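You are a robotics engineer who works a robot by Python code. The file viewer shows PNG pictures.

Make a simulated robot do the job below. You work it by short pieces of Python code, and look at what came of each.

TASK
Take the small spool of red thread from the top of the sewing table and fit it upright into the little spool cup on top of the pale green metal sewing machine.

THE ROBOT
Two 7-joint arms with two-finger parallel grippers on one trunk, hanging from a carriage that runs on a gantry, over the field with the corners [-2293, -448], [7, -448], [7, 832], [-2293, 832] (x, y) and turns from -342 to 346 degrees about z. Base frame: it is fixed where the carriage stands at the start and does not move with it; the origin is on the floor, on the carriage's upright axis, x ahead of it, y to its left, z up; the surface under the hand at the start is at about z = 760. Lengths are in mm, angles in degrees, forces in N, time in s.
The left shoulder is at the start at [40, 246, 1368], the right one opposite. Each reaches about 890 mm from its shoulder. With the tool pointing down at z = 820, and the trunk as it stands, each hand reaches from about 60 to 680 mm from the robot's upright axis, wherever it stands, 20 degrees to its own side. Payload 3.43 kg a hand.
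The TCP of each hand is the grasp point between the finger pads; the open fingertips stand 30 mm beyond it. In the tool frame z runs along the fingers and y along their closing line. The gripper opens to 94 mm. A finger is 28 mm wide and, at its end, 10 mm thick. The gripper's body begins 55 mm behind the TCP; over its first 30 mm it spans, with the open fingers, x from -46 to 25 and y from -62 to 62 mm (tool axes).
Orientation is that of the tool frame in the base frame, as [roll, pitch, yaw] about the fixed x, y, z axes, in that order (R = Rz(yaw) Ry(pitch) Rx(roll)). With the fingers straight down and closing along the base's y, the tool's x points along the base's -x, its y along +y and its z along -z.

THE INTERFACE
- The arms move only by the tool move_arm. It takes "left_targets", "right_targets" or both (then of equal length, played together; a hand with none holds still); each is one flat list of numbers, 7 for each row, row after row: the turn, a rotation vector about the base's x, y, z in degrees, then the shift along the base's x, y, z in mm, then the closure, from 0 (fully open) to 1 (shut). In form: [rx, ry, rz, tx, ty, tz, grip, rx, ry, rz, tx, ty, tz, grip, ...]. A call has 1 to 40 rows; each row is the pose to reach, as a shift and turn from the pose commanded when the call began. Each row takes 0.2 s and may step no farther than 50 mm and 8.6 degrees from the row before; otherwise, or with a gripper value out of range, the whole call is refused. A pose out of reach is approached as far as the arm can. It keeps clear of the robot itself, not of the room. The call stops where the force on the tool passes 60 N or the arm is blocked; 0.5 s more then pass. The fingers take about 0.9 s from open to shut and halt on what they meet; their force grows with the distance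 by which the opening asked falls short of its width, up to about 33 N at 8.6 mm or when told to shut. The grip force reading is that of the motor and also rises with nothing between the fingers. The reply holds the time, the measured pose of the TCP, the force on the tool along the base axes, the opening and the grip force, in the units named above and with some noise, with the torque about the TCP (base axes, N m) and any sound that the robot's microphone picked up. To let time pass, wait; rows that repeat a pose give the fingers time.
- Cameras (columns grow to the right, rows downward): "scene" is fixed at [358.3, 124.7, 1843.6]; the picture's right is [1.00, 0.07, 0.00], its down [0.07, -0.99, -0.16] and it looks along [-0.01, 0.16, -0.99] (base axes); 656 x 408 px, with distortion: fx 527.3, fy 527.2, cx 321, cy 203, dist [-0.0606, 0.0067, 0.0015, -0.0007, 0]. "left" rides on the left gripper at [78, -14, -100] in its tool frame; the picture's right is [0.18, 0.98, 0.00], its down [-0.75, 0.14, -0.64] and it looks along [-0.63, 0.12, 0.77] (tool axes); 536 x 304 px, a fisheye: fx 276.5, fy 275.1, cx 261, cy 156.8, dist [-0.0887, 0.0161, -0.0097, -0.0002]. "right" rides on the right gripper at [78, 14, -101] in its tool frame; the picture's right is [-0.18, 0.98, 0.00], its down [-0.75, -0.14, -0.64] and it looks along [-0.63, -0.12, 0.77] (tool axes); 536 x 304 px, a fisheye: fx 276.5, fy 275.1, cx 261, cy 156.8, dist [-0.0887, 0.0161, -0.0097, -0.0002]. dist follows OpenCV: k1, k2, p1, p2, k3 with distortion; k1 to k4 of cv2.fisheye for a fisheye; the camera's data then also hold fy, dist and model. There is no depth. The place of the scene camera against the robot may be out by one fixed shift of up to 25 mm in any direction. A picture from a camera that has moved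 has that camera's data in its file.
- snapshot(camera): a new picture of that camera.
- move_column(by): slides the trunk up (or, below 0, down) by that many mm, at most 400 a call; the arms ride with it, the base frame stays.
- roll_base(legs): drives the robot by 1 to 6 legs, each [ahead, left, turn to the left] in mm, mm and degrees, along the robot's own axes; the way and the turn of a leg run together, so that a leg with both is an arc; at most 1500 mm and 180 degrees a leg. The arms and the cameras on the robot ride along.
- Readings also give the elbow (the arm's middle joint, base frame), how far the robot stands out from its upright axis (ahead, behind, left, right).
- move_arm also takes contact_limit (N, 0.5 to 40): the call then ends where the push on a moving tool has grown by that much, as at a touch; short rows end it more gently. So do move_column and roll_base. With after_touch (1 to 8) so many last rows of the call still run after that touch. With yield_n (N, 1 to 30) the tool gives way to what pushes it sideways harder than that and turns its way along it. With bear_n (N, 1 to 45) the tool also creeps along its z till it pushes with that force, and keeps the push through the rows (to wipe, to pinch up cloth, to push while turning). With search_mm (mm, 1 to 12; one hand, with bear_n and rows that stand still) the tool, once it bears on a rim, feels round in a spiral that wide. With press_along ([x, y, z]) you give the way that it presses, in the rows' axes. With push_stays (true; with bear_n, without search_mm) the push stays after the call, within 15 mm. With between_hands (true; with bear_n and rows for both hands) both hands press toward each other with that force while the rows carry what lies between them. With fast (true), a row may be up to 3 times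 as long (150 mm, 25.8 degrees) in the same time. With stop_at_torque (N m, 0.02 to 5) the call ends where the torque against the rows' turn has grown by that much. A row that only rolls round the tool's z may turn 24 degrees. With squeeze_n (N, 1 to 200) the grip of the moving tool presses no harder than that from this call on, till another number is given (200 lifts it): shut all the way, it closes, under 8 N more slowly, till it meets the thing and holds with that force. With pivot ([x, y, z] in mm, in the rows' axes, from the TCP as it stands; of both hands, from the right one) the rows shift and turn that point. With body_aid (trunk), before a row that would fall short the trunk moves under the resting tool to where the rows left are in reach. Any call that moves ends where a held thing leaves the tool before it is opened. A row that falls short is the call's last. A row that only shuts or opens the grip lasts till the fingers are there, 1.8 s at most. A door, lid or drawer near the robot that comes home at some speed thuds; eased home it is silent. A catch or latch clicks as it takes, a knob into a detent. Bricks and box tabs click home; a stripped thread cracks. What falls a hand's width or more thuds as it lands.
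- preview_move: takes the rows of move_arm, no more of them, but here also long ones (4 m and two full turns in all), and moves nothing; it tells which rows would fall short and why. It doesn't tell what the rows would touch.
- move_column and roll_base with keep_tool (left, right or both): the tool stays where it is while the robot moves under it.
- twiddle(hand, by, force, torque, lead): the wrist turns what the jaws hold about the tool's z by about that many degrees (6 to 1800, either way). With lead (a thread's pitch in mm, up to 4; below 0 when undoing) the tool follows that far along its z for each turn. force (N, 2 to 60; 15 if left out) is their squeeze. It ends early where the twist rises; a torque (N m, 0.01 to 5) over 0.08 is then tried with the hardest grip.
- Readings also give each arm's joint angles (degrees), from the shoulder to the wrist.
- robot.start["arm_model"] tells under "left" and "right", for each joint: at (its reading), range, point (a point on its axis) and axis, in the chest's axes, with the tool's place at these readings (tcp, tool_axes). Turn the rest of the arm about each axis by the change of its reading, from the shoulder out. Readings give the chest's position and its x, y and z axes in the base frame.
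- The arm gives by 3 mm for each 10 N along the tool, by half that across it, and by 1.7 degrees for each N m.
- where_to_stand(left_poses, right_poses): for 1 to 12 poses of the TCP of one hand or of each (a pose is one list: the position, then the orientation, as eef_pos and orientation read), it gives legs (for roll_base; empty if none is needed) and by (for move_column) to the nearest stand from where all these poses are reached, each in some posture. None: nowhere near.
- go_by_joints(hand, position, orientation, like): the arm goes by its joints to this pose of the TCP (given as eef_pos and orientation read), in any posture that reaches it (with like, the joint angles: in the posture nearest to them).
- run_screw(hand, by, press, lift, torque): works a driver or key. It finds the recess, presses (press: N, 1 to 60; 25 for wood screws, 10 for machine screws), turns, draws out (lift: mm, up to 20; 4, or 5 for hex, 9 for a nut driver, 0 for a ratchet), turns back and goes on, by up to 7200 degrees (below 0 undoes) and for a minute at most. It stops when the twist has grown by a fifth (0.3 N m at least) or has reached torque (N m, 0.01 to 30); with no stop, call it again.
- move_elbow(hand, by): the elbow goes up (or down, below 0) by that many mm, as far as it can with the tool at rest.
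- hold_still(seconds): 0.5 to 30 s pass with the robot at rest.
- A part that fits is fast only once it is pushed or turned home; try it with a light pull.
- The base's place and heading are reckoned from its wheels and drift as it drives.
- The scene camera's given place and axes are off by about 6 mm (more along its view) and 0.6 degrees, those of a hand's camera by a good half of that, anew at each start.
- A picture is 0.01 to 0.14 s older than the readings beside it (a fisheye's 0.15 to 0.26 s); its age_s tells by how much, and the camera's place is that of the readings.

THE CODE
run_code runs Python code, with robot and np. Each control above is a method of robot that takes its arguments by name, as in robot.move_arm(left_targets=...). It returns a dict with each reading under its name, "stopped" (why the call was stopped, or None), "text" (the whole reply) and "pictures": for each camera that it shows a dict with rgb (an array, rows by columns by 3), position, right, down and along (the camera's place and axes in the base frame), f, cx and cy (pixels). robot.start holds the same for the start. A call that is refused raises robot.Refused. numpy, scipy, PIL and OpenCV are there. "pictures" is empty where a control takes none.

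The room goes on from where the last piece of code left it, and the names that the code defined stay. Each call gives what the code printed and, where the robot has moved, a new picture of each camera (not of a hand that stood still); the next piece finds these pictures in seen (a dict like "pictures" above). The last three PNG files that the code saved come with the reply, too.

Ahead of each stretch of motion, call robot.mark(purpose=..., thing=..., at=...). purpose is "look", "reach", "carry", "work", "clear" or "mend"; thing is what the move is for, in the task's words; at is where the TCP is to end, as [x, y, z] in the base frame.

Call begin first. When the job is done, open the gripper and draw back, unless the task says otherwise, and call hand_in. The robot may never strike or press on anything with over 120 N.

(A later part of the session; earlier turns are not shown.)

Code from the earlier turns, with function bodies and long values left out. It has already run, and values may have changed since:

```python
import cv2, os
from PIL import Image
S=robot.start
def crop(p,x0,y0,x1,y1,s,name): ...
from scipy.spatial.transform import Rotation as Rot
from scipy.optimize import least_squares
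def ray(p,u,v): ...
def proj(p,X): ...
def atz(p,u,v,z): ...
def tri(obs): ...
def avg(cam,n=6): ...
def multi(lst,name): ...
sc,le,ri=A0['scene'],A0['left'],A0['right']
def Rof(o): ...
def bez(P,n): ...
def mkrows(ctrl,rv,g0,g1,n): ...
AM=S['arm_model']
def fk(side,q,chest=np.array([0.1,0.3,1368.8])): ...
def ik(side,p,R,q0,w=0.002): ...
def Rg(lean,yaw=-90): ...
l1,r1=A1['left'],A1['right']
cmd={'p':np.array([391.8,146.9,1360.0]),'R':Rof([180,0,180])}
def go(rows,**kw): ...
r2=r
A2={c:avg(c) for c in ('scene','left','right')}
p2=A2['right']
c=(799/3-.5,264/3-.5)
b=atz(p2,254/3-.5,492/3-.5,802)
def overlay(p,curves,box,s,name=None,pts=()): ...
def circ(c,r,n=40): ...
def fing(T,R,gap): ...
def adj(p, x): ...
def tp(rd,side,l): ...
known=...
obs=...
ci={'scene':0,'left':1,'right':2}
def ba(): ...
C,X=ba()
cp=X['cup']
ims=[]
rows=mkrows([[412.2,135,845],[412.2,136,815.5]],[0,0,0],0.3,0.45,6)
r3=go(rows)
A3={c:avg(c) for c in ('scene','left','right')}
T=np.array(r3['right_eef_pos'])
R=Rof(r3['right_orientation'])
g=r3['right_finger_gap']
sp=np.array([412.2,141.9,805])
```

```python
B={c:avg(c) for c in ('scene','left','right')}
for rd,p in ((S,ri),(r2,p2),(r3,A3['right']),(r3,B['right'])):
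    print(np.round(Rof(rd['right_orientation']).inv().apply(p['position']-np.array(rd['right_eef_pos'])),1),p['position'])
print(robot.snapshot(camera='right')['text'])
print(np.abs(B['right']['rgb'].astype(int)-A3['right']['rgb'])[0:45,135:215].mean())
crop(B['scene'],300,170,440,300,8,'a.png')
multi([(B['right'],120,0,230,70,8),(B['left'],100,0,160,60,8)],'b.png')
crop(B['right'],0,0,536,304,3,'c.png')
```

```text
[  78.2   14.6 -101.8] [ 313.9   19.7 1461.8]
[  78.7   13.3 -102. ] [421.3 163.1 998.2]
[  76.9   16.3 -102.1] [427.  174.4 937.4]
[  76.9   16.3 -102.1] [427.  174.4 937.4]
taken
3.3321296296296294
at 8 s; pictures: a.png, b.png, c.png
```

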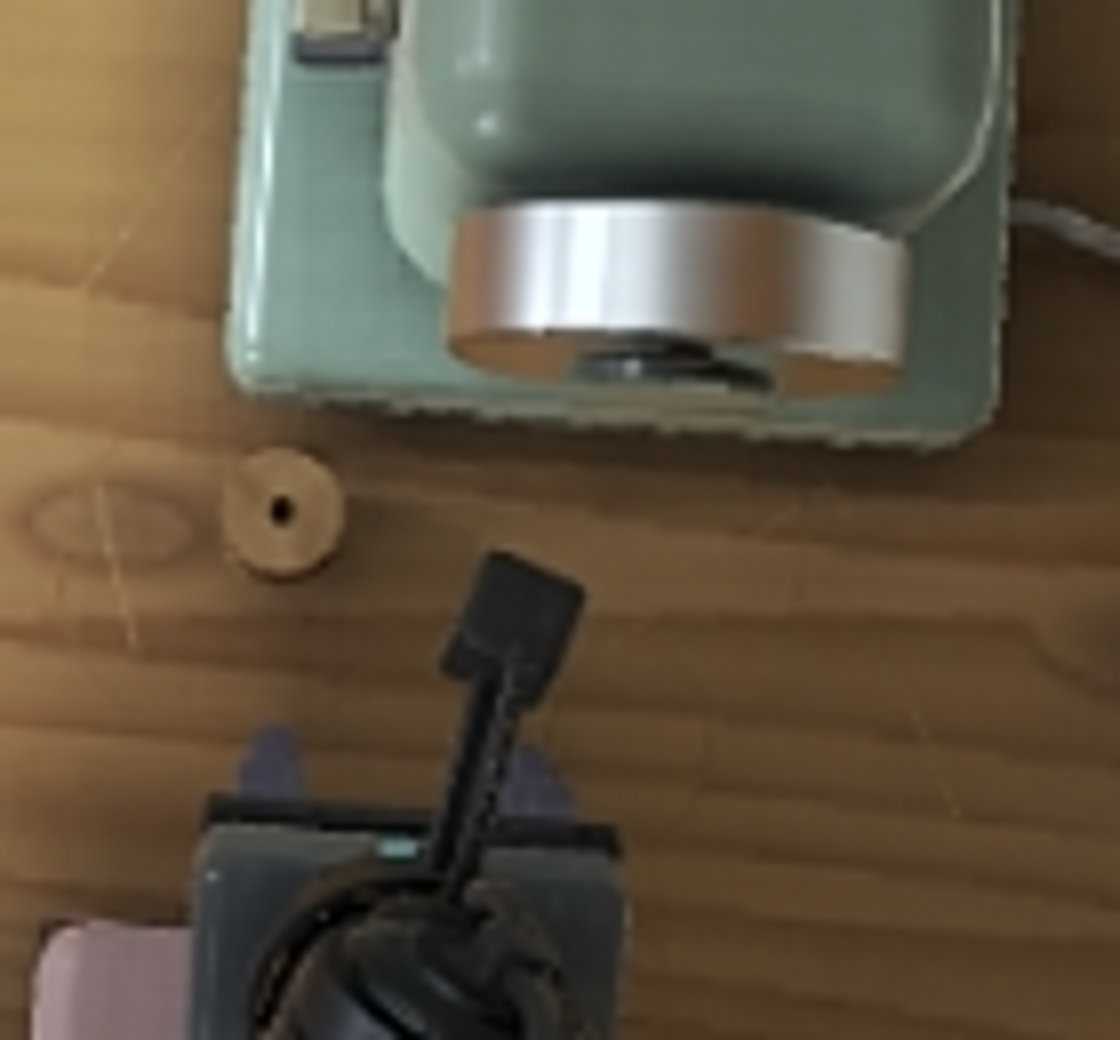

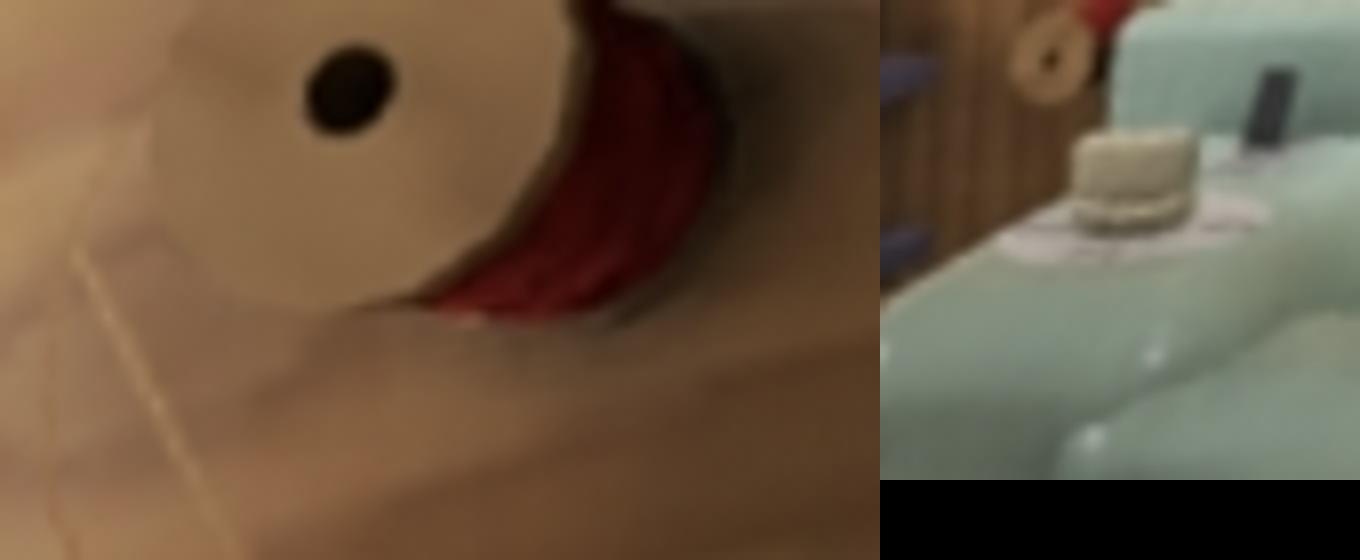

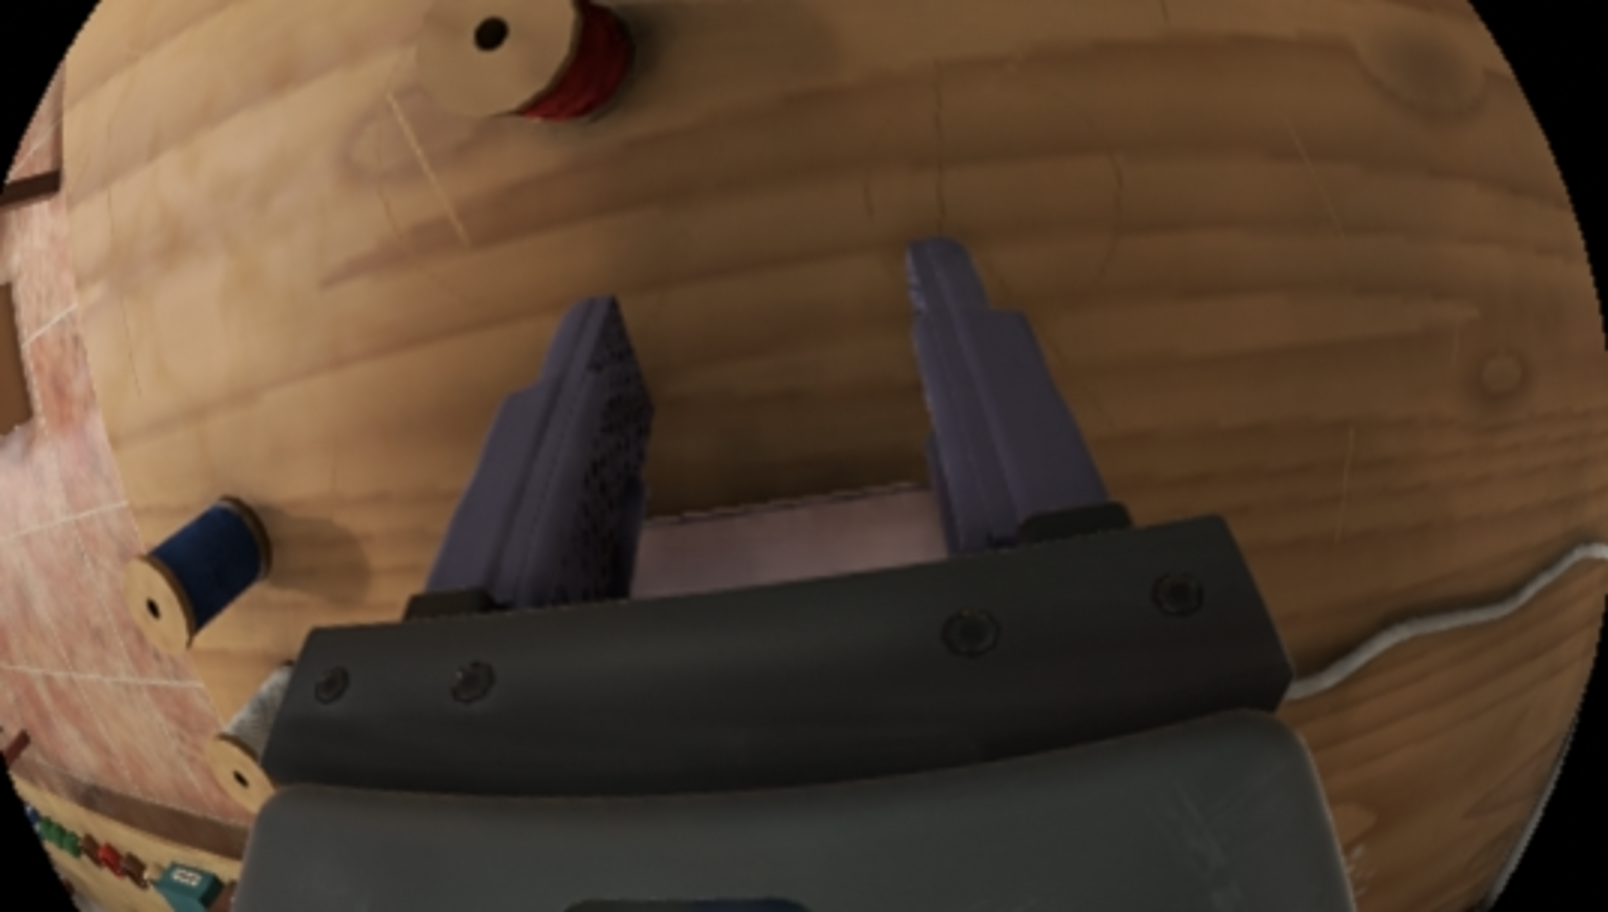

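```python
Mc={}
for side,p in (('right',ri),('left',le)):
    Mc[side]=np.array(AM[side]['tool_axes'])@np.stack([p['right'],p['down'],p['along']],1)
off={'right':np.array([78,14,-101.3]),'left':np.array([78.3,-13.7,-99.6])}
def tool(p,side='right'):
    R=Rot.from_matrix(np.stack([p['right'],p['down'],p['along']],1)@Mc[side].T)
    return p['position']-R.apply(off[side]),R
def tq(p,l,side='right'):
    T,R=tool(p,side);return T+R.apply(l)
p3=B['right'];print(tool(p3)[0],tool(p3)[1].as_euler('xyz',degrees=True))
known=[('right',p2,tq(p2,[14,-32.5,30]),(193.1,100.5)),('right',p2,tq(p2,[-14,-32.5,30]),(207.1,137.1)),('right',p2,tq(p2,[14,32.5,30]),(313.3,78.9)),
('right',ri,tq(ri,[14,-46.9,30]),(170.8,105.5)),('right',ri,tq(ri,[-14,-46.9,30]),(185.5,141.2)),('right',ri,tq(ri,[14,46.9,30]),(339.8,75.8)),
('right',p3,tq(p3,[14,-26.05,30]),(204.3,98)),('right',p3,tq(p3,[-14,-26.05,30]),(217.8,135.7)),('right',p3,tq(p3,[14,26.05,30]),(301.3,80.2)),
('left',le,tq(le,[14,-46.9,30],'left'),(178.8,70.5)),('left',le,tq(le,[14,46.9,30],'left'),(352.8,100.8)),('left',le,tq(le,[-14,46.9,30],'left'),(338.5,136.8)),
('scene',sc,tq(p2,[14,-32.5,30]),(310+266/12-.5,240+305/12-.5)),('scene',sc,tq(p2,[14,32.5,30]),(310+675/12-.5,240+340/12-.5))]
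obs['spool2']=[('scene',sc,(300+281/8-.5,170+511/8-.5)),('right',p3,(120+350/8-.5,90/8-.5)),('left',B['left'],(100+(1051-880)/8-.5,61/8-.5))]
obs['blue'].append(('right',p3,(153/3-.5,608/3-.5)))
obs['grey']=[('scene',sc,(235+134/7-.5,260+344/7-.5)),('right',p3,(240/3-.5,778/3-.5))]
obs['knot2'].append(('right',p3,(1502/3-.5,373/3-.5)))
obs['scr_a']=[('scene',sc,(300+99/8-.5,170+486/8-.5)),('right',p2,(491/3-.5,68/3-.5)),('right',p3,(388/3-.5,93/3-.5))]
obs['scr_b']=[('scene',sc,(300+134/8-.5,170+648/8-.5)),('right',p2,(557/3-.5,188/3-.5)),('right',p3,(469/3-.5,246/3-.5))]
obs['hub']=[('right',ri,(380.5,33)),('right',r1,(312,38))]
C,X=ba()
scA=adj(sc,C[0])
def sp8(x,y): return (300+x/8-.5,170+y/8-.5)
print('wheel',[np.round(atz(scA,*sp8(*q),965)) for q in [(445,345),(905,370),(452,225),(680,392)]])
print('base',[np.round(atz(scA,*sp8(*q),800)) for q in [(228,340),(260,392),(950,440)]])
print('pillar',[np.round(atz(scA,*sp8(*q),z)) for q in [(385,180),(400,245),(440,282)] for z in (830,990)])
print('dial',tri([(scA,342.5,166),(adj(le,C[1]),205,22),(adj(l1,C[1]),132,20)]))
print('housing',[np.round(tool(p3)[1].inv().apply(atz(scA,*sp8(*q),950)-tool(p3)[0])) for q in [(492,548),(586,585),(440,662),(535,705)]])
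```

```text
[412.74218551 135.36866331 815.68328183] [-179.85016542  -19.8274486    90.01034589]
rms 0.6423121468121561
[[ -0.54  -0.64  -0.15   9.41   7.23 -10.38]
 [ -0.26   0.03   0.15  -2.63   4.88   3.68]
 [ -0.06  -0.15   0.27   3.15   2.11   1.55]]
spool [412.2 142.1 804. ] [0.4 0.4 3.1]
cup [ 455.1  352.6 1048.5] [0.8 0.7 1.7]
screw [ 455.   422.  1039.4] [1.1 1.  2.3]
screw2 [ 455.2  552.4 1038.9] [1.2 1.1 2.1]
blue [230.1 112.  805.9] [1.2 0.7 1.5]
knot [334.4 208.7 757.6] [2.3 1.5 6.8]
knot2 [633.1 105.2 757.5] [2.2 1.1 2.9]
spool2 [377.2 211.1 805.4] [0.8 0.7 1.9]
grey [230.2  51.6 805.5] [1.2 0.9 1.5]
scr_a [329.8 219.6 762. ] [1.1 0.7 2.4]
scr_b [342.1 175.6 756.6] [1.1 0.4 2.7]
hub [460.3 232.6 965.1] [1.8 1.6 5.3]
wheel [array([408., 235., 965.]), array([506., 237., 965.]), array([408., 261., 965.]), array([458., 229., 965.])]
base [array([361., 254., 800.]), array([370., 241., 800.]), array([543., 242., 800.])]
pillar [array([396., 292., 830.]), array([392., 265., 990.]), array([401., 277., 830.]), array([396., 252., 990.]), array([412., 268., 830.]), array([405., 245., 990.])]
dial (array([379.78219793, 316.02661286, 954.71910008]), [np.float64(1.1289976128103298), np.float64(1.2974530390221828), np.float64(0.7098522032276207)])
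housing [array([ 101.,    9., -107.]), array([  95.,   29., -109.]), array([  77.,   -1., -115.]), array([  70.,   20., -118.])]
at 8 s; pictures: none, as the robot has not moved
```

```python
cmd['p']=tool(p3)[0]
Q,s=bez([cmd['p'],[374,140,830],[377.2,160,822],[377.2,199.8,815]],9)
rows=np.c_[20*np.clip(s*1.1,0,1),0*s,0*s,Q-cmd['p'],0.45+(0.36-0.45)*np.clip(s*3,0,1)]
for row in rows:
    R=Rot.from_rotvec(row[:3],degrees=True)*cmd['R'];T=cmd['p']+row[3:6]
    print(np.round(T),'tip',np.round(T+R.apply([14,-28,30])),'cam',np.round(T+R.apply([101,29,-107])),'body',np.round(T+R.apply([-46,0,-55])))
more=np.array([np.r_[20,0,0,np.array(w)-cmd['p'],.36] for w in ([372,185,900],[380,175,1100],[455,300,1130],[455,341,1090],[455,300,1170])])
print(robot.preview_move(right_targets=np.vstack([rows,more]).ravel().tolist())['text'])
```

```text
[410. 136. 817.] tip [382. 159. 794.] cam [439. 192. 953.] body [410.  73. 852.]
[402. 137. 819.] tip [374. 162. 797.] cam [431. 189. 957.] body [402.  73. 852.]
[392. 141. 822.] tip [364. 167. 801.] cam [421. 186. 963.] body [392.  76. 852.]
[382. 150. 824.] tip [354. 177. 804.] cam [411. 186. 966.] body [382.  83. 849.]
[378. 164. 822.] tip [350. 192. 804.] cam [407. 191. 967.] body [378.  96. 843.]
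[377. 178. 819.] tip [349. 207. 803.] cam [406. 196. 965.] body [377. 108. 836.]
[377. 189. 817.] tip [349. 219. 803.] cam [406. 200. 964.] body [377. 119. 831.]
[377. 197. 816.] tip [349. 227. 802.] cam [406. 205. 962.] body [377. 126. 828.]
[377. 200. 815.] tip [349. 230. 801.] cam [406. 208. 962.] body [377. 129. 828.]
every row is in reach
at 8 s; pictures: scene
```

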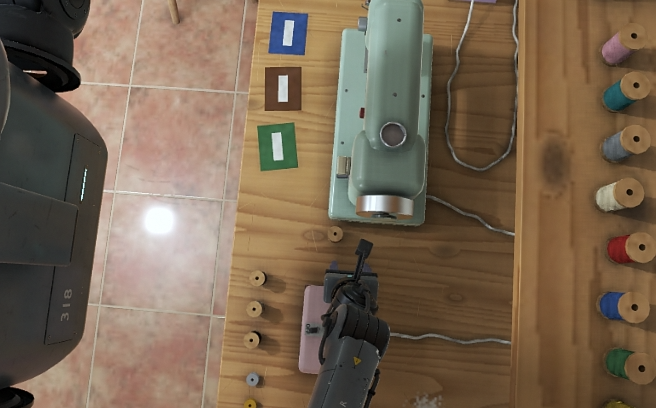

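```python
robot.mark(purpose="mend",thing="small spool of red thread",at=[377.2,199.8,815])
r4=go(rows)
A4={c:avg(c) for c in ('scene','left','right')}
p4=A4['right'];T,R=tool(p4);print(T,R.as_euler('xyz',degrees=True));g=r4['right_finger_gap']
sp=X['spool2']
overlay(adj(p4,C[2]),[(fing(T,R,g),(0,255,0)),(circ(sp,15.6),(255,0,0))],(150,40,380,200),6,'a.png')
overlay(adj(A4['scene'],C[0]),[(fing(T,R,g),(0,255,0)),(circ(sp,15.6),(255,0,0))],(280,180,420,320),7,'b.png');
```

```text
stopped None
t: 9.8
right_eef_pos: [376.3, 200.1, 814.7]
right_orientation: [179.8, -39.8, 90.2]
right_force: [0.0, 0.3, -1.2]
right_torque: [0.0, 0.01, -0.02]
right_finger_gap: 61.0
right_finger_force: 0.1
right_joint angles: [63.8, 17.2, -122.1, 84.3, -11.8, -2.2, -121.5]
right_elbow: [330.9, -181.3, 1205.7]
right joints allow a turn about the tool's z of: [360.0, -70.0]
trunk travel left (down, up): [-521.0, 260.0]
robot x, y, heading: [0.8, 144.8, 0.0]
stands out: [437.0, 94.0, 579.0, 403.0]
chest position: [0.2, 142.2, 1369.7]
chest axes: [[1.0, 0.0, 0.0], [0.0, 1.0, -0.0001], [0.0, 0.0001, 1.0]]
[375.19260285 200.9115054  813.42315195] [179.87989452 -39.81395003  90.22941439]
at 10 s; pictures: scene, right, a.png, b.png
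```

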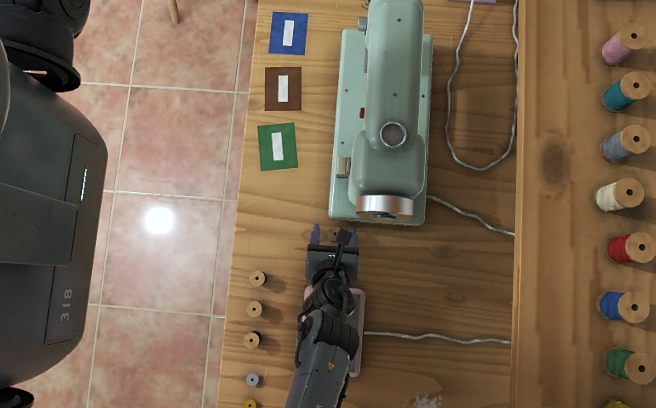

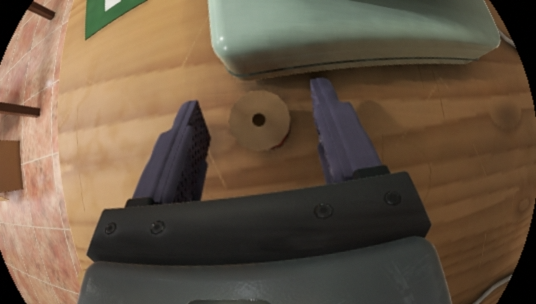

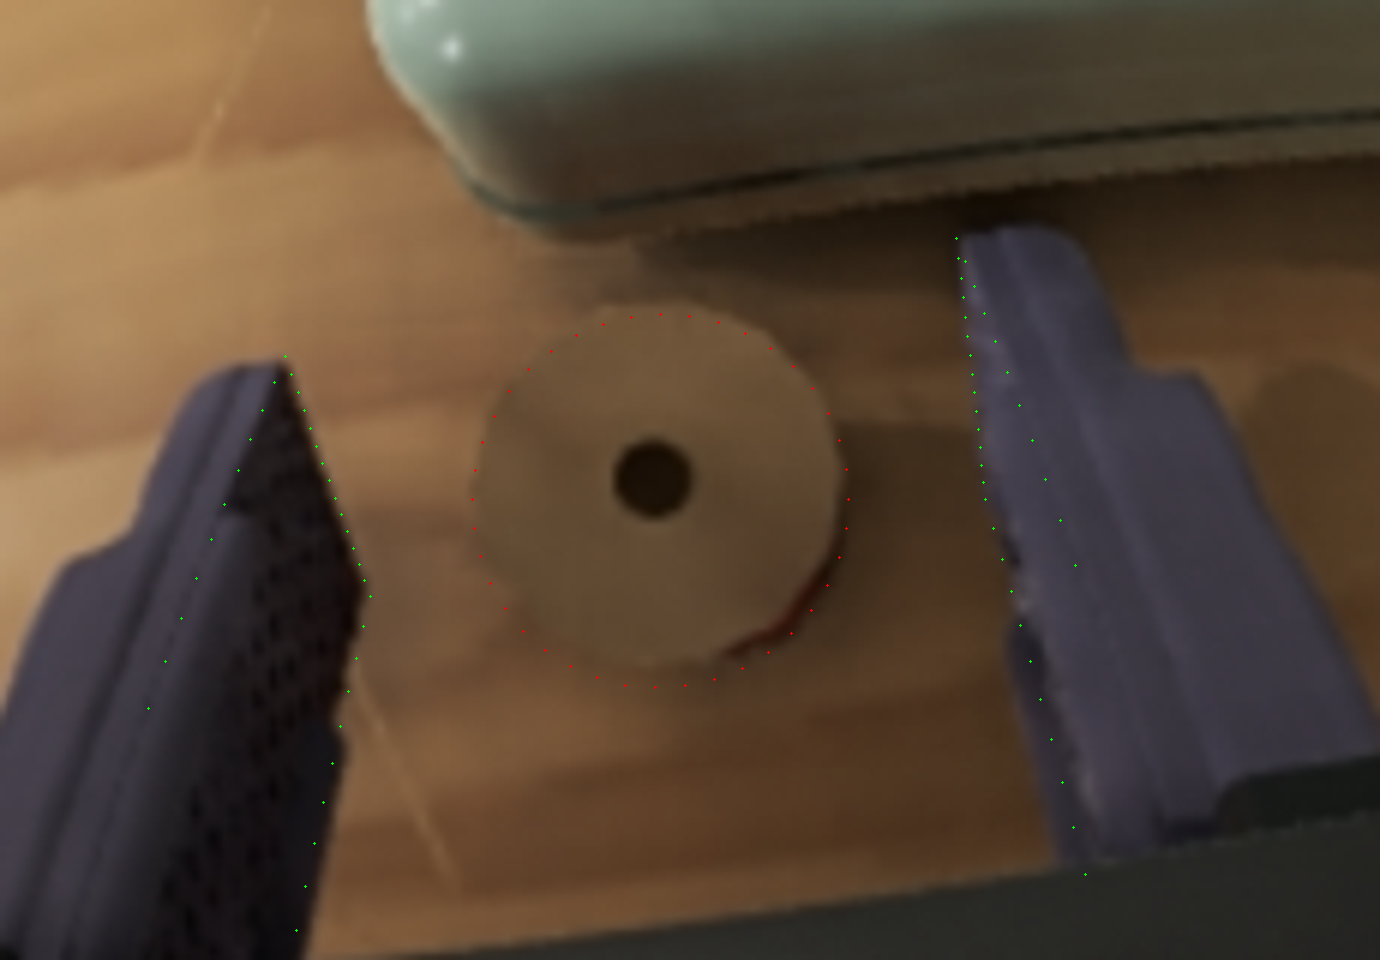

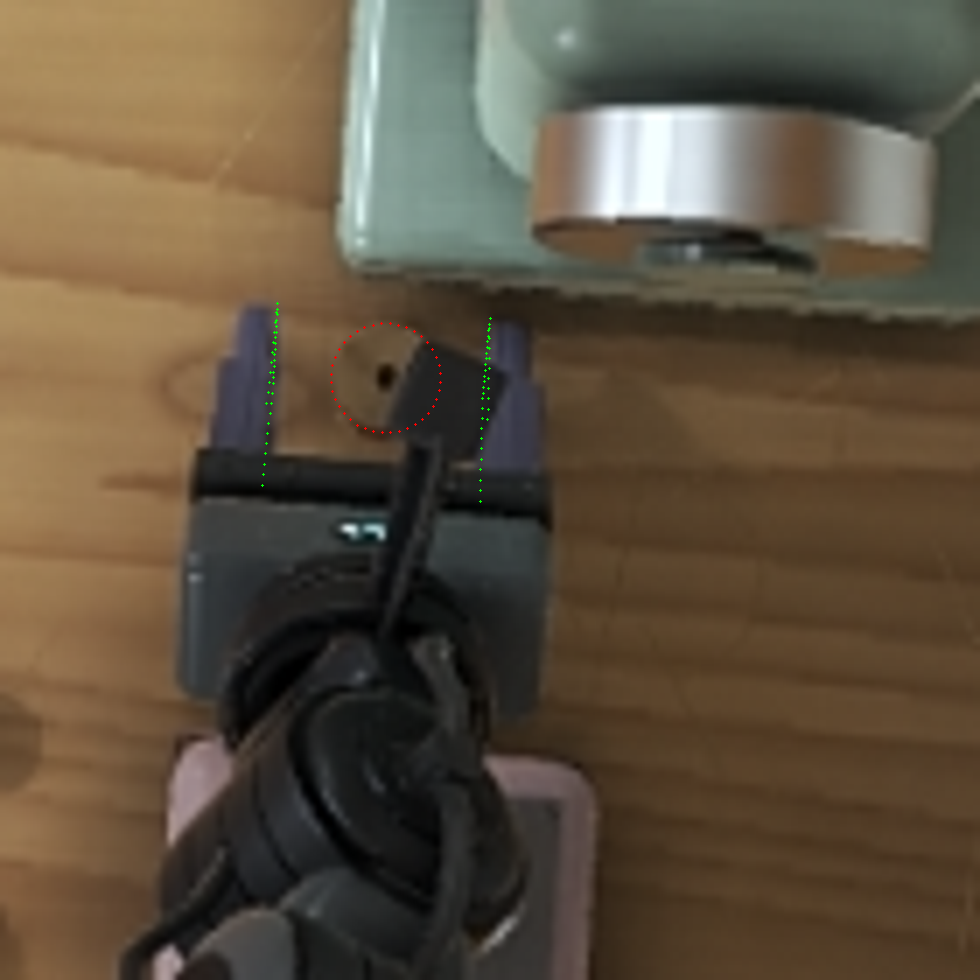

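```python
cmd['p']=np.array([376.0,200.4,814.2])
robot.mark(purpose="reach",thing="small spool of red thread",at=[377,200.4,815])
r5=go(np.array([[0,0,0,1,0,0.8,0.5],[0,0,0,1,0,0.8,1.0]]),squeeze_n=18)
A5={c:avg(c) for c in ('scene','left','right')}
p5=A5['right'];T,R=tool(p5);print(T,R.as_euler('xyz',degrees=True));g=r5['right_finger_gap']
overlay(adj(p5,C[2]),[(fing(T,R,g),(0,255,0)),(circ(sp,15.6),(255,0,0))],(150,40,380,200),6,'a.png');
```

```text
stopped None
t: 11.6
right_eef_pos: [376.8, 201.2, 815.4]
right_orientation: [179.8, -39.8, 90.2]
right_force: [0.1, 0.0, -0.2]
right_torque: [0.01, 0.0, 0.01]
right_finger_gap: 29.2
right_finger_force: 10.4
right_joint angles: [63.9, 17.2, -122.1, 84.3, -11.9, -2.1, -121.4]
right_elbow: [329.3, -179.3, 1208.9]
right joints allow a turn about the tool's z of: [360.0, -70.0]
trunk travel left (down, up): [-521.0, 260.0]
robot x, y, heading: [0.8, 144.8, 0.0]
stands out: [438.0, 94.0, 579.0, 403.0]
chest position: [0.2, 142.2, 1369.7]
chest axes: [[1.0, 0.0001, 0.0], [-0.0001, 1.0, 0.0], [0.0, 0.0, 1.0]]
[375.80813227 200.93290842 815.62229929] [179.87725546 -39.80973659  90.10327971]
at 12 s; pictures: scene, right, a.png
```

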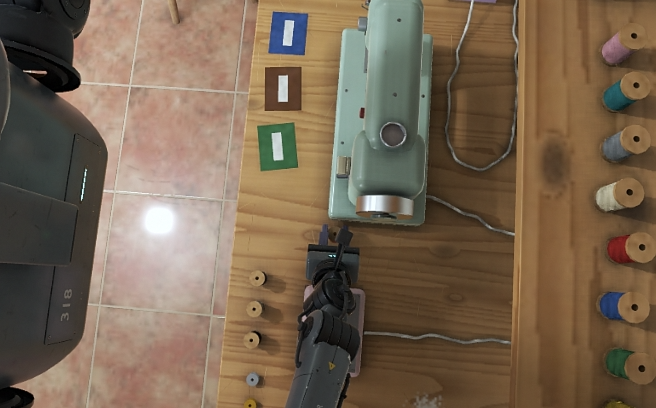

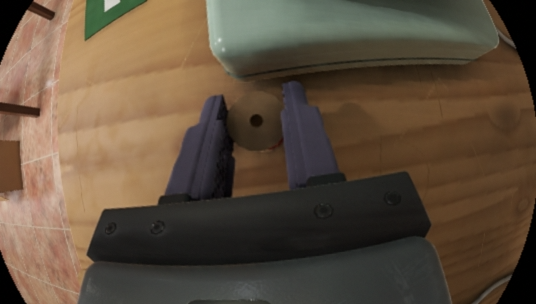

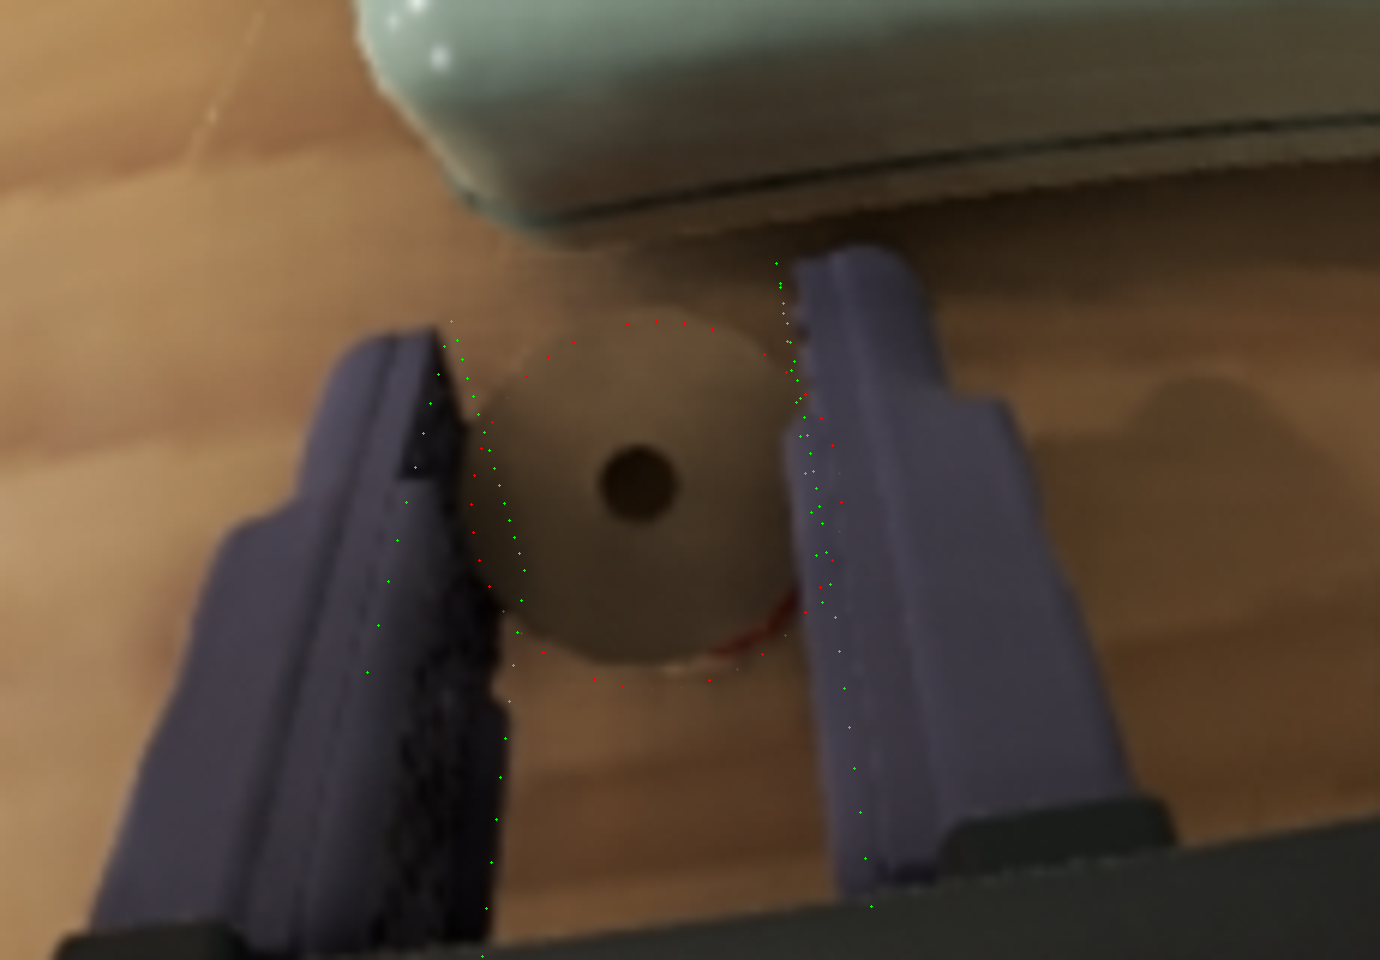

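```python
cmd['p']=np.array([376.4,201,815.3])
Q,s=bez([cmd['p'],[368,190,900],[360,150,1100],[420,190,1150],[455,292,1134]],17)
rows=np.c_[0*s,0*s,0*s,Q-cmd['p'],0*s+1]
print(np.round(Q));pv=robot.preview_move(right_targets=rows.ravel().tolist())['text'];print(pv)
assert 'every row' in pv and all((q[1]<203) or (q[2]>1095) for q in Q)
robot.mark(purpose="carry",thing="small spool of red thread",at=[455,292,1134])
r6=go(rows)
A6={c:avg(c) for c in ('scene','left','right')}
p6=A6['right'];T,R=tool(p6);print(T,R.as_euler('xyz',degrees=True));g=r6['right_finger_gap'];cp=X['cup']
cur=[(fing(T,R,g),(0,255,0)),(circ(cp,20.5),(255,0,0)),(circ(cp,17.3),(255,255,0))]
overlay(adj(p6,C[2]),cur,(150,10,380,170),6,'a.png')
overlay(adj(A6['scene'],C[0]),cur,(350,100,450,200),9,'b.png')
overlay(adj(A6['left'],C[1]),cur,(50,40,170,140),9,'c.png');
```

```text
[[ 376.  200.  819.]
 [ 375.  199.  831.]
 [ 374.  196.  849.]
 [ 372.  193.  873.]
 [ 372.  189.  901.]
 [ 372.  185.  932.]
 [ 373.  182.  967.]
 [ 377.  180. 1002.]
 [ 382.  181. 1038.]
 [ 391.  187. 1073.]
 [ 403.  198. 1103.]
 [ 418.  217. 1124.]
 [ 432.  239. 1134.]
 [ 442.  260. 1136.]
 [ 450.  277. 1136.]
 [ 454.  288. 1135.]
 [ 455.  292. 1134.]]
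every row is in reach
stopped None
t: 15.5
right_eef_pos: [454.4, 290.8, 1133.3]
right_orientation: [179.8, -39.8, 90.2]
right_force: [0.2, -0.4, 0.1]
right_torque: [0.01, 0.02, -0.01]
right_finger_gap: 29.3
right_finger_force: 15.9
right_joint angles: [97.0, 12.6, -104.2, 96.3, -36.7, 8.3, -91.6]
right_elbow: [377.4, -148.5, 1401.7]
right joints allow a turn about the tool's z of: [290.0, -110.0]
trunk travel left (down, up): [-521.0, 260.0]
robot x, y, heading: [0.8, 144.8, 0.0]
stands out: [503.0, 94.0, 578.0, 356.0]
chest position: [-1.1, 140.1, 1367.7]
chest axes: [[1.0, 0.0001, 0.0], [-0.0001, 1.0, -0.0001], [0.0, 0.0001, 1.0]]
[ 455.06019578  291.46996067 1134.20681064] [179.8466897  -39.69292696  90.13339159]
at 15 s; pictures: scene, right, a.png, b.png, c.png
```

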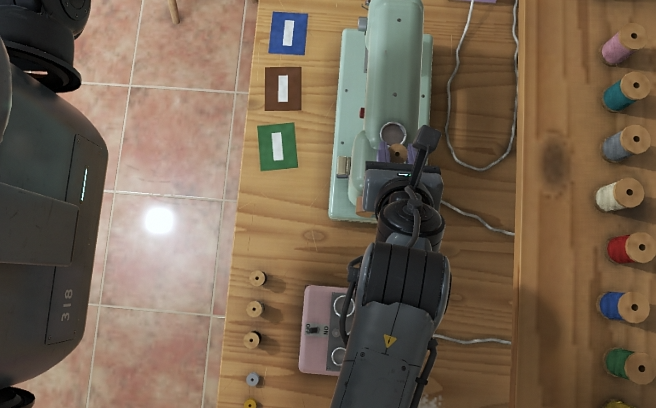

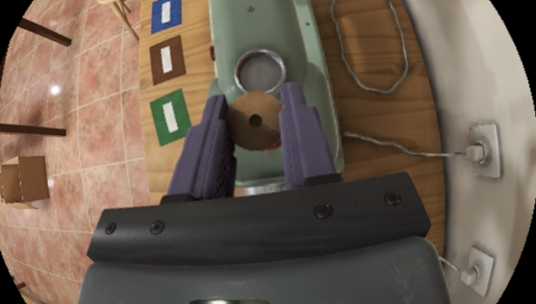

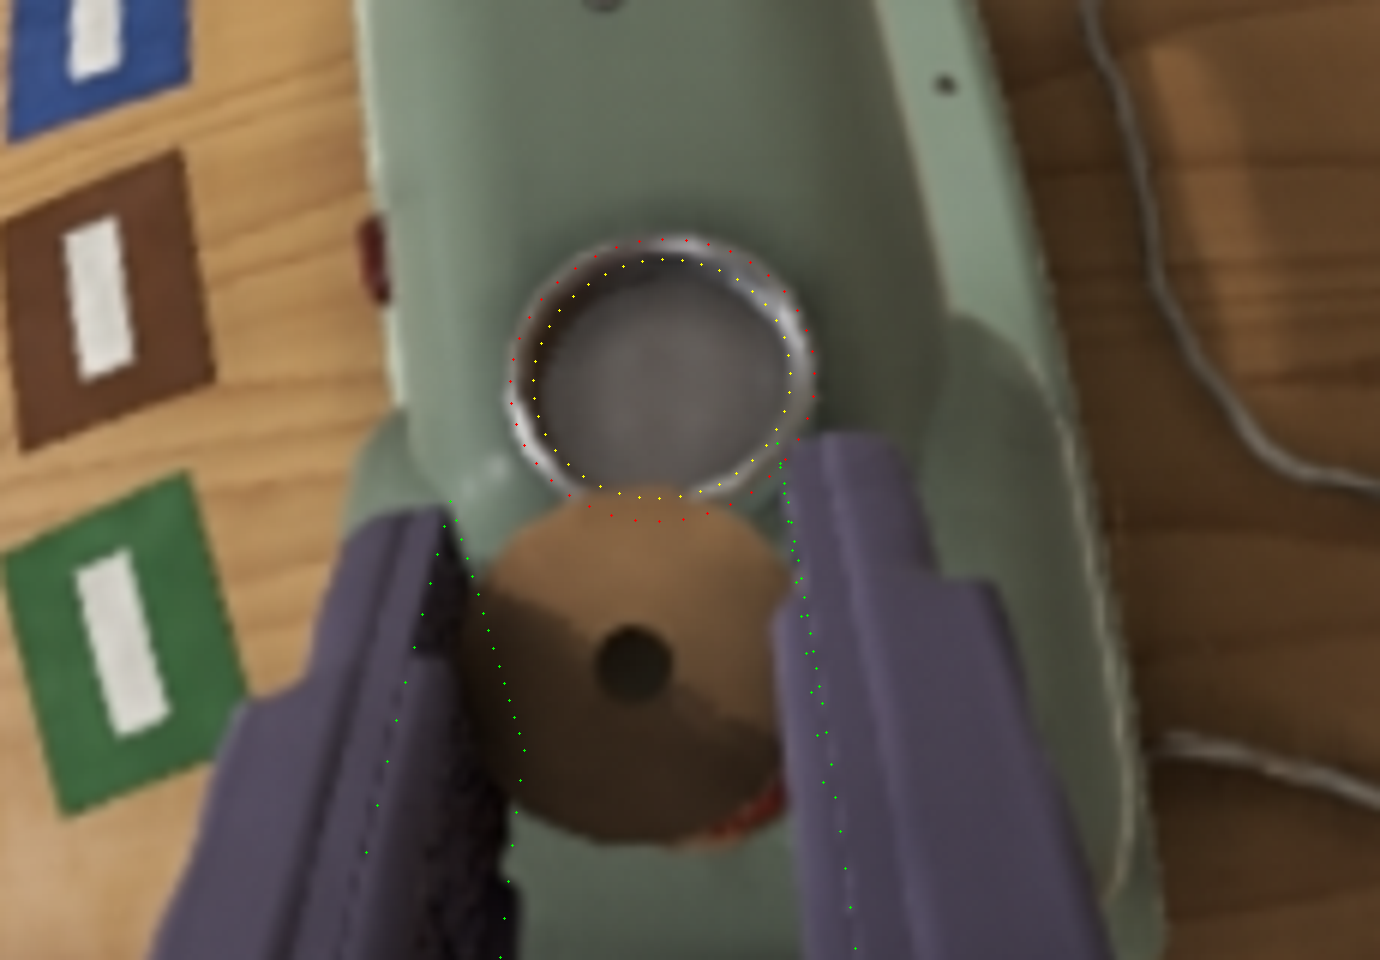

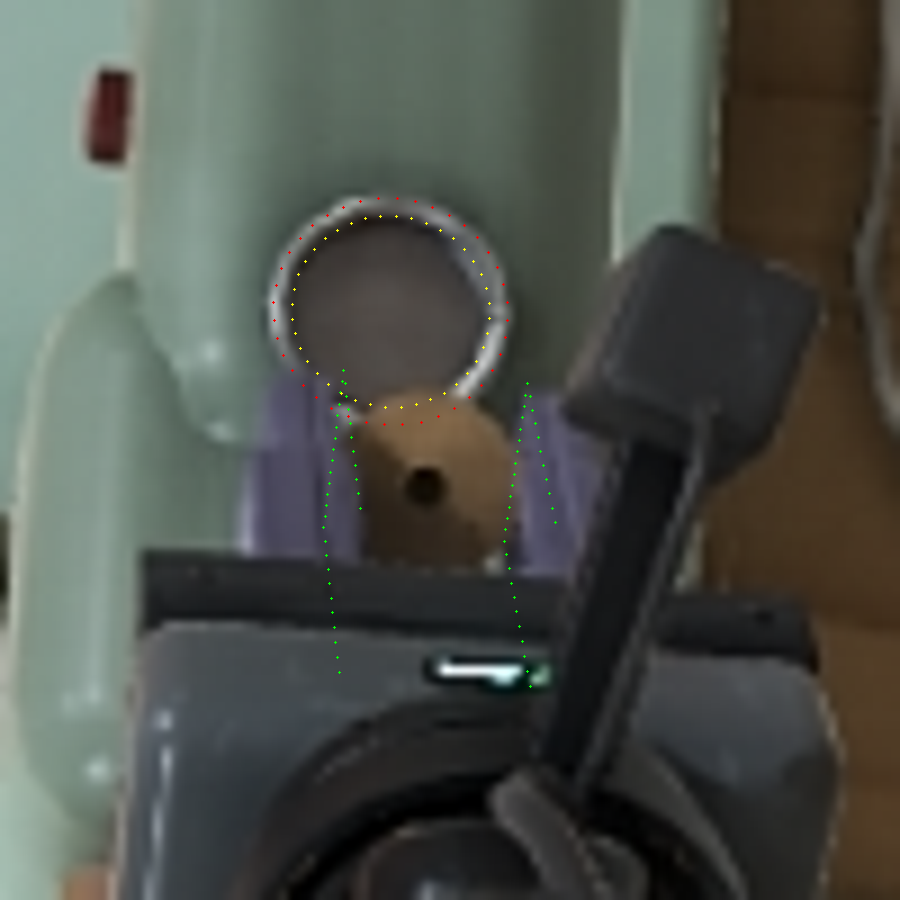

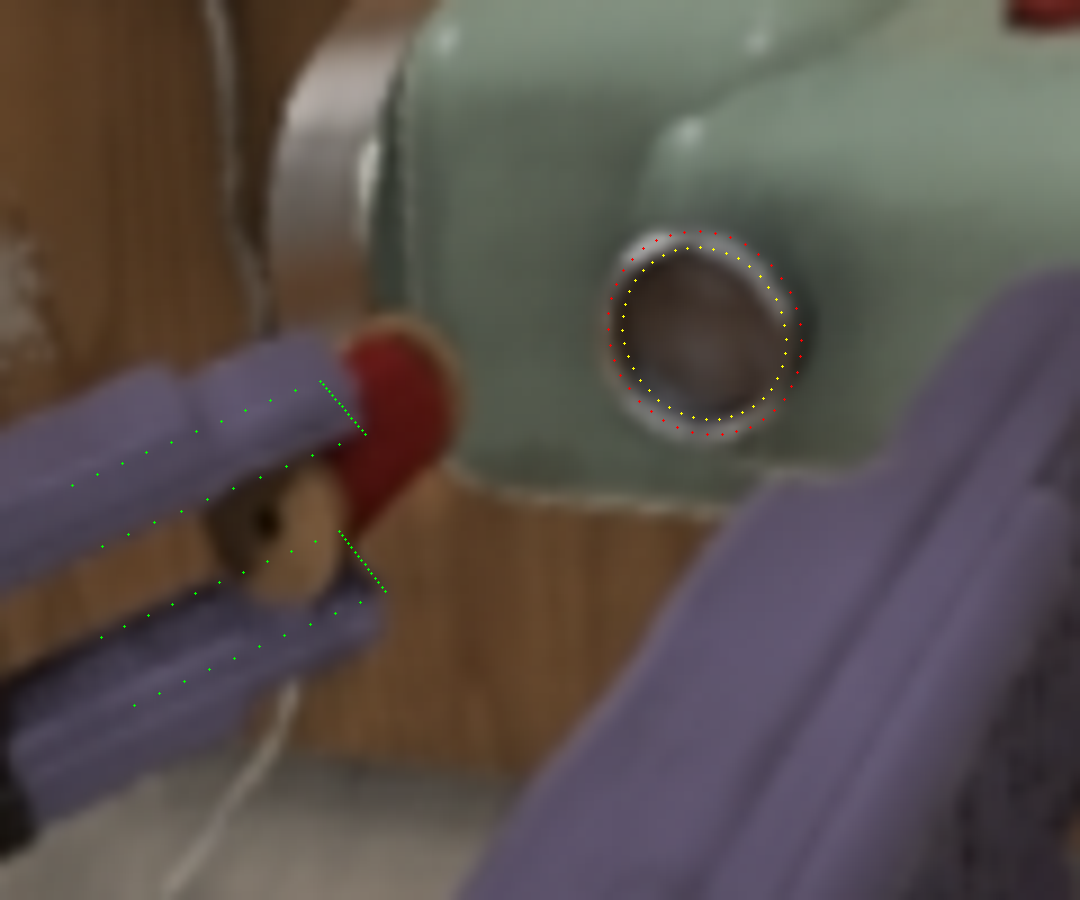

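```python
obs['cup'].append(('right',p6,(150+661/6-.5,10+374/6-.5)))
obs['spool2'].append(('right',p4,(150+653/6-.5,40+480/6-.5)))
obs['held']=[('right',p6,(150+634/6-.5,10+663/6-.5)),('scene',A6['scene'],(350+425/9-.5,100+486/9-.5)),('left',A6['left'],(50+266/9-.5,40+521/9-.5))]
C,X=ba()
h=X['held'];cp=X['cup'];print('held-TCP',h-T,'cup-held',cp-h)
pa=adj(p6,C[2]);h2=atz(pa,*obs['held'][0][2],T[2]-10.5);c2=atz(pa,*obs['cup'][-1][2],cp[2]);print(h2,c2,c2-h2)
cur=[(circ(h,15.3),(0,255,0)),(circ(h-[0,0,45],15.3),(0,255,255)),(circ(cp,17.3),(255,255,0)),(circ(cp-[0,0,12],17.3),(255,0,0)),(circ(cp-[0,0,20],17.3),(0,0,255))]
overlay(pa,cur,(215,35,305,160),9,'a.png')
overlay(adj(A6['left'],C[1]),cur,(60,55,150,120),14,'b.png');
```

```text
rms 0.6896365592096315
[[ -0.57  -0.84  -0.18  12.95   6.31 -11.23]
 [ -0.22   0.12   0.14  -2.68   5.12   4.27]
 [ -0.05  -0.23   0.31   3.39   2.55  -0.  ]]
spool [412.1 142.  802.6] [0.4 0.4 2.7]
cup [ 455.2  353.2 1048.3] [0.4 0.5 1.2]
screw [ 455.2  422.6 1039.3] [0.9 0.9 2.1]
screw2 [ 455.3  553.  1039.1] [1.  1.  1.8]
blue [230.  112.3 807.5] [1.2 0.6 1.3]
knot [334.  209.2 758.1] [2.3 1.5 6.7]
knot2 [632.3 105.3 759.5] [2.2 1.  2.7]
spool2 [376.9 212.1 805.5] [0.4 0.4 1.3]
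grey [230.1  51.8 807.1] [1.2 0.9 1.4]
scr_a [329.6 220.  762.9] [1.1 0.7 2.3]
scr_b [341.8 175.8 757.3] [1.1 0.4 2.6]
hub [459.7 232.4 966.4] [1.8 1.6 5.3]
held [ 455.   303.  1125.6] [0.4 0.4 1.3]
held-TCP [-0.0175018  11.50561385 -8.57522757] cup-held [  0.18227252  50.19037116 -77.28391508]
[ 454.94459471  303.34202959 1123.70681064] [ 455.09973226  353.01069901 1048.34766799] [  0.15513754  49.66866941 -75.35914265]
at 15 s; pictures: a.png, b.png
```

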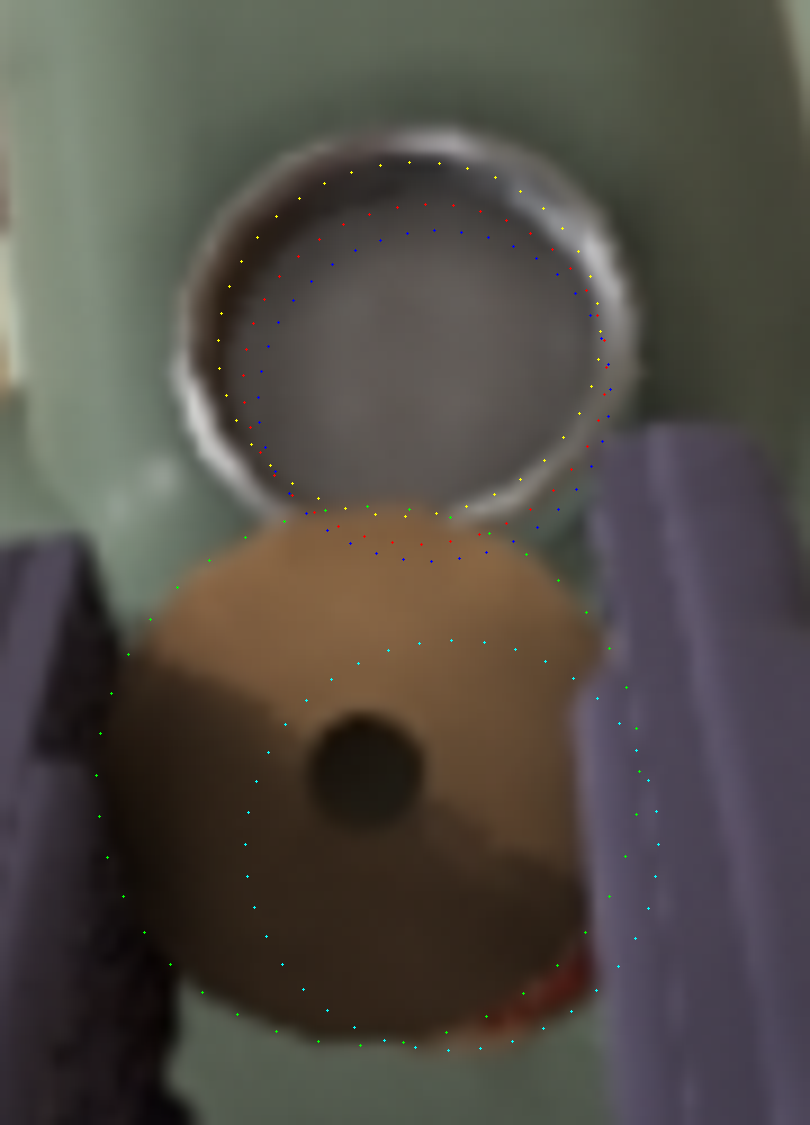

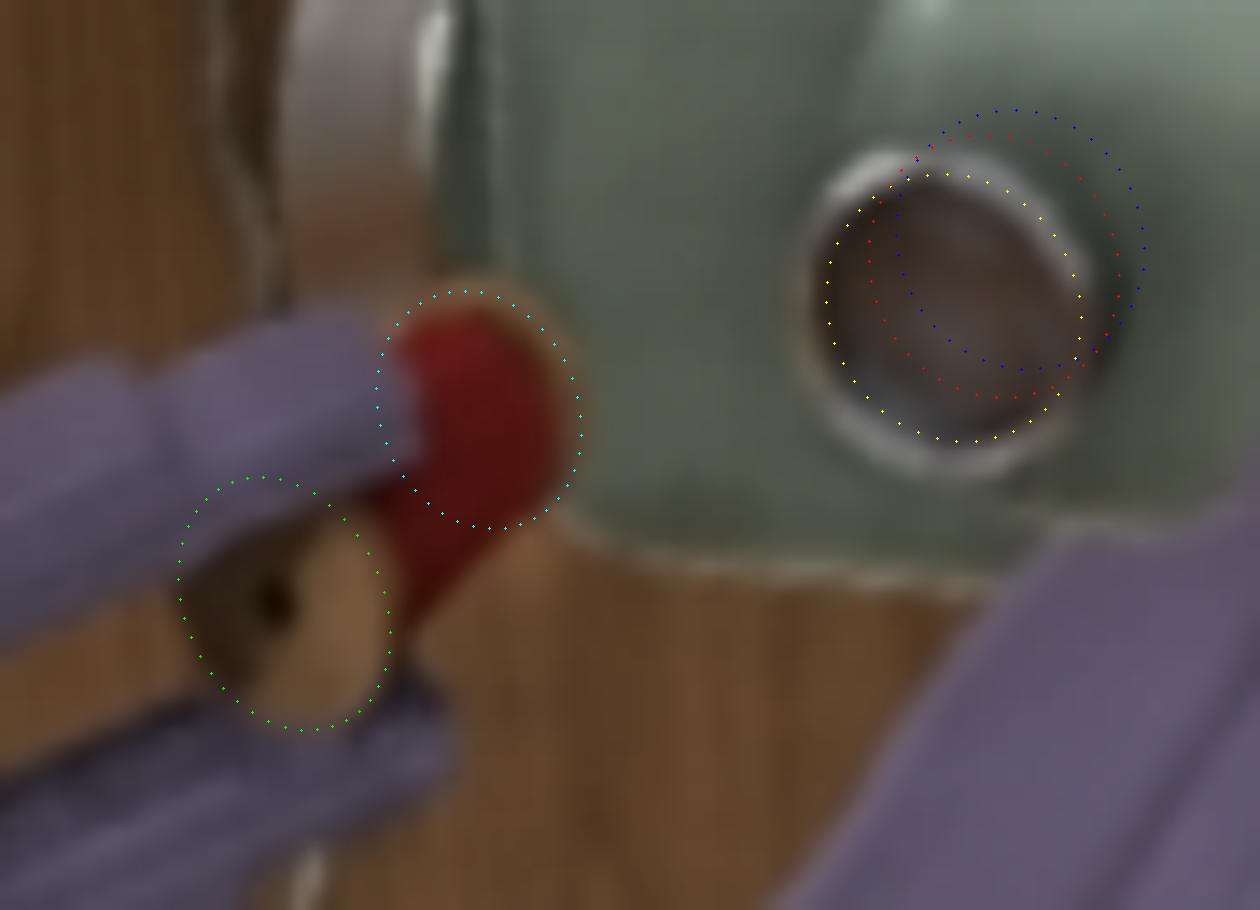

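```python
cmd['p']=np.array([454.9,291.4,1133.9]);hT=h-T
tgt=cmd['p']+[0.2,50,-24]
rows=mkrows([cmd['p']+[0.2,45,0],tgt],[0,0,0],1,1,6)
robot.mark(purpose="carry",thing="small spool of red thread",at=tgt.tolist())
r7=go(rows)
A7={c:avg(c) for c in ('scene','left','right')}
p7=A7['right'];T,R=tool(p7);print(T,R.as_euler('xyz',degrees=True))
cur=[(circ(T+hT,15.3),(0,255,0)),(circ(T+hT-[0,0,46],15.3),(0,255,255)),(circ(cp,21.2),(255,0,0)),(circ(cp,17.5),(255,255,0))]
overlay(adj(p7,C[2]),cur,(205,75,315,175),9,'a.png')
overlay(adj(A7['scene'],C[0]),cur,(365,95,435,165),12,'b.png')
overlay(adj(A7['left'],C[1]),cur,(70,50,160,115),14,'c.png');
```

```text
stopped None
t: 16.9
right_eef_pos: [454.7, 341.2, 1109.5]
right_orientation: [179.7, -39.8, 90.2]
right_force: [0.3, 0.7, 0.1]
right_torque: [0.02, -0.03, -0.02]
right_finger_gap: 29.3
right_finger_force: 16.1
right_joint angles: [94.0, 3.9, -104.9, 87.8, -35.6, 7.3, -91.9]
right_elbow: [379.8, -99.2, 1383.7]
right joints allow a turn about the tool's z of: [290.0, -110.0]
trunk travel left (down, up): [-521.0, 260.0]
robot x, y, heading: [0.8, 144.8, 0.0]
stands out: [503.0, 94.0, 578.0, 313.0]
chest position: [-1.1, 140.1, 1367.7]
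chest axes: [[1.0, 0.0, 0.0], [0.0, 1.0, 0.0], [0.0, 0.0, 1.0]]
[ 455.68615114  341.91025824 1110.81302995] [179.82758657 -39.80834866  90.217539  ]
at 17 s; pictures: scene, right, a.png, b.png, c.png
```

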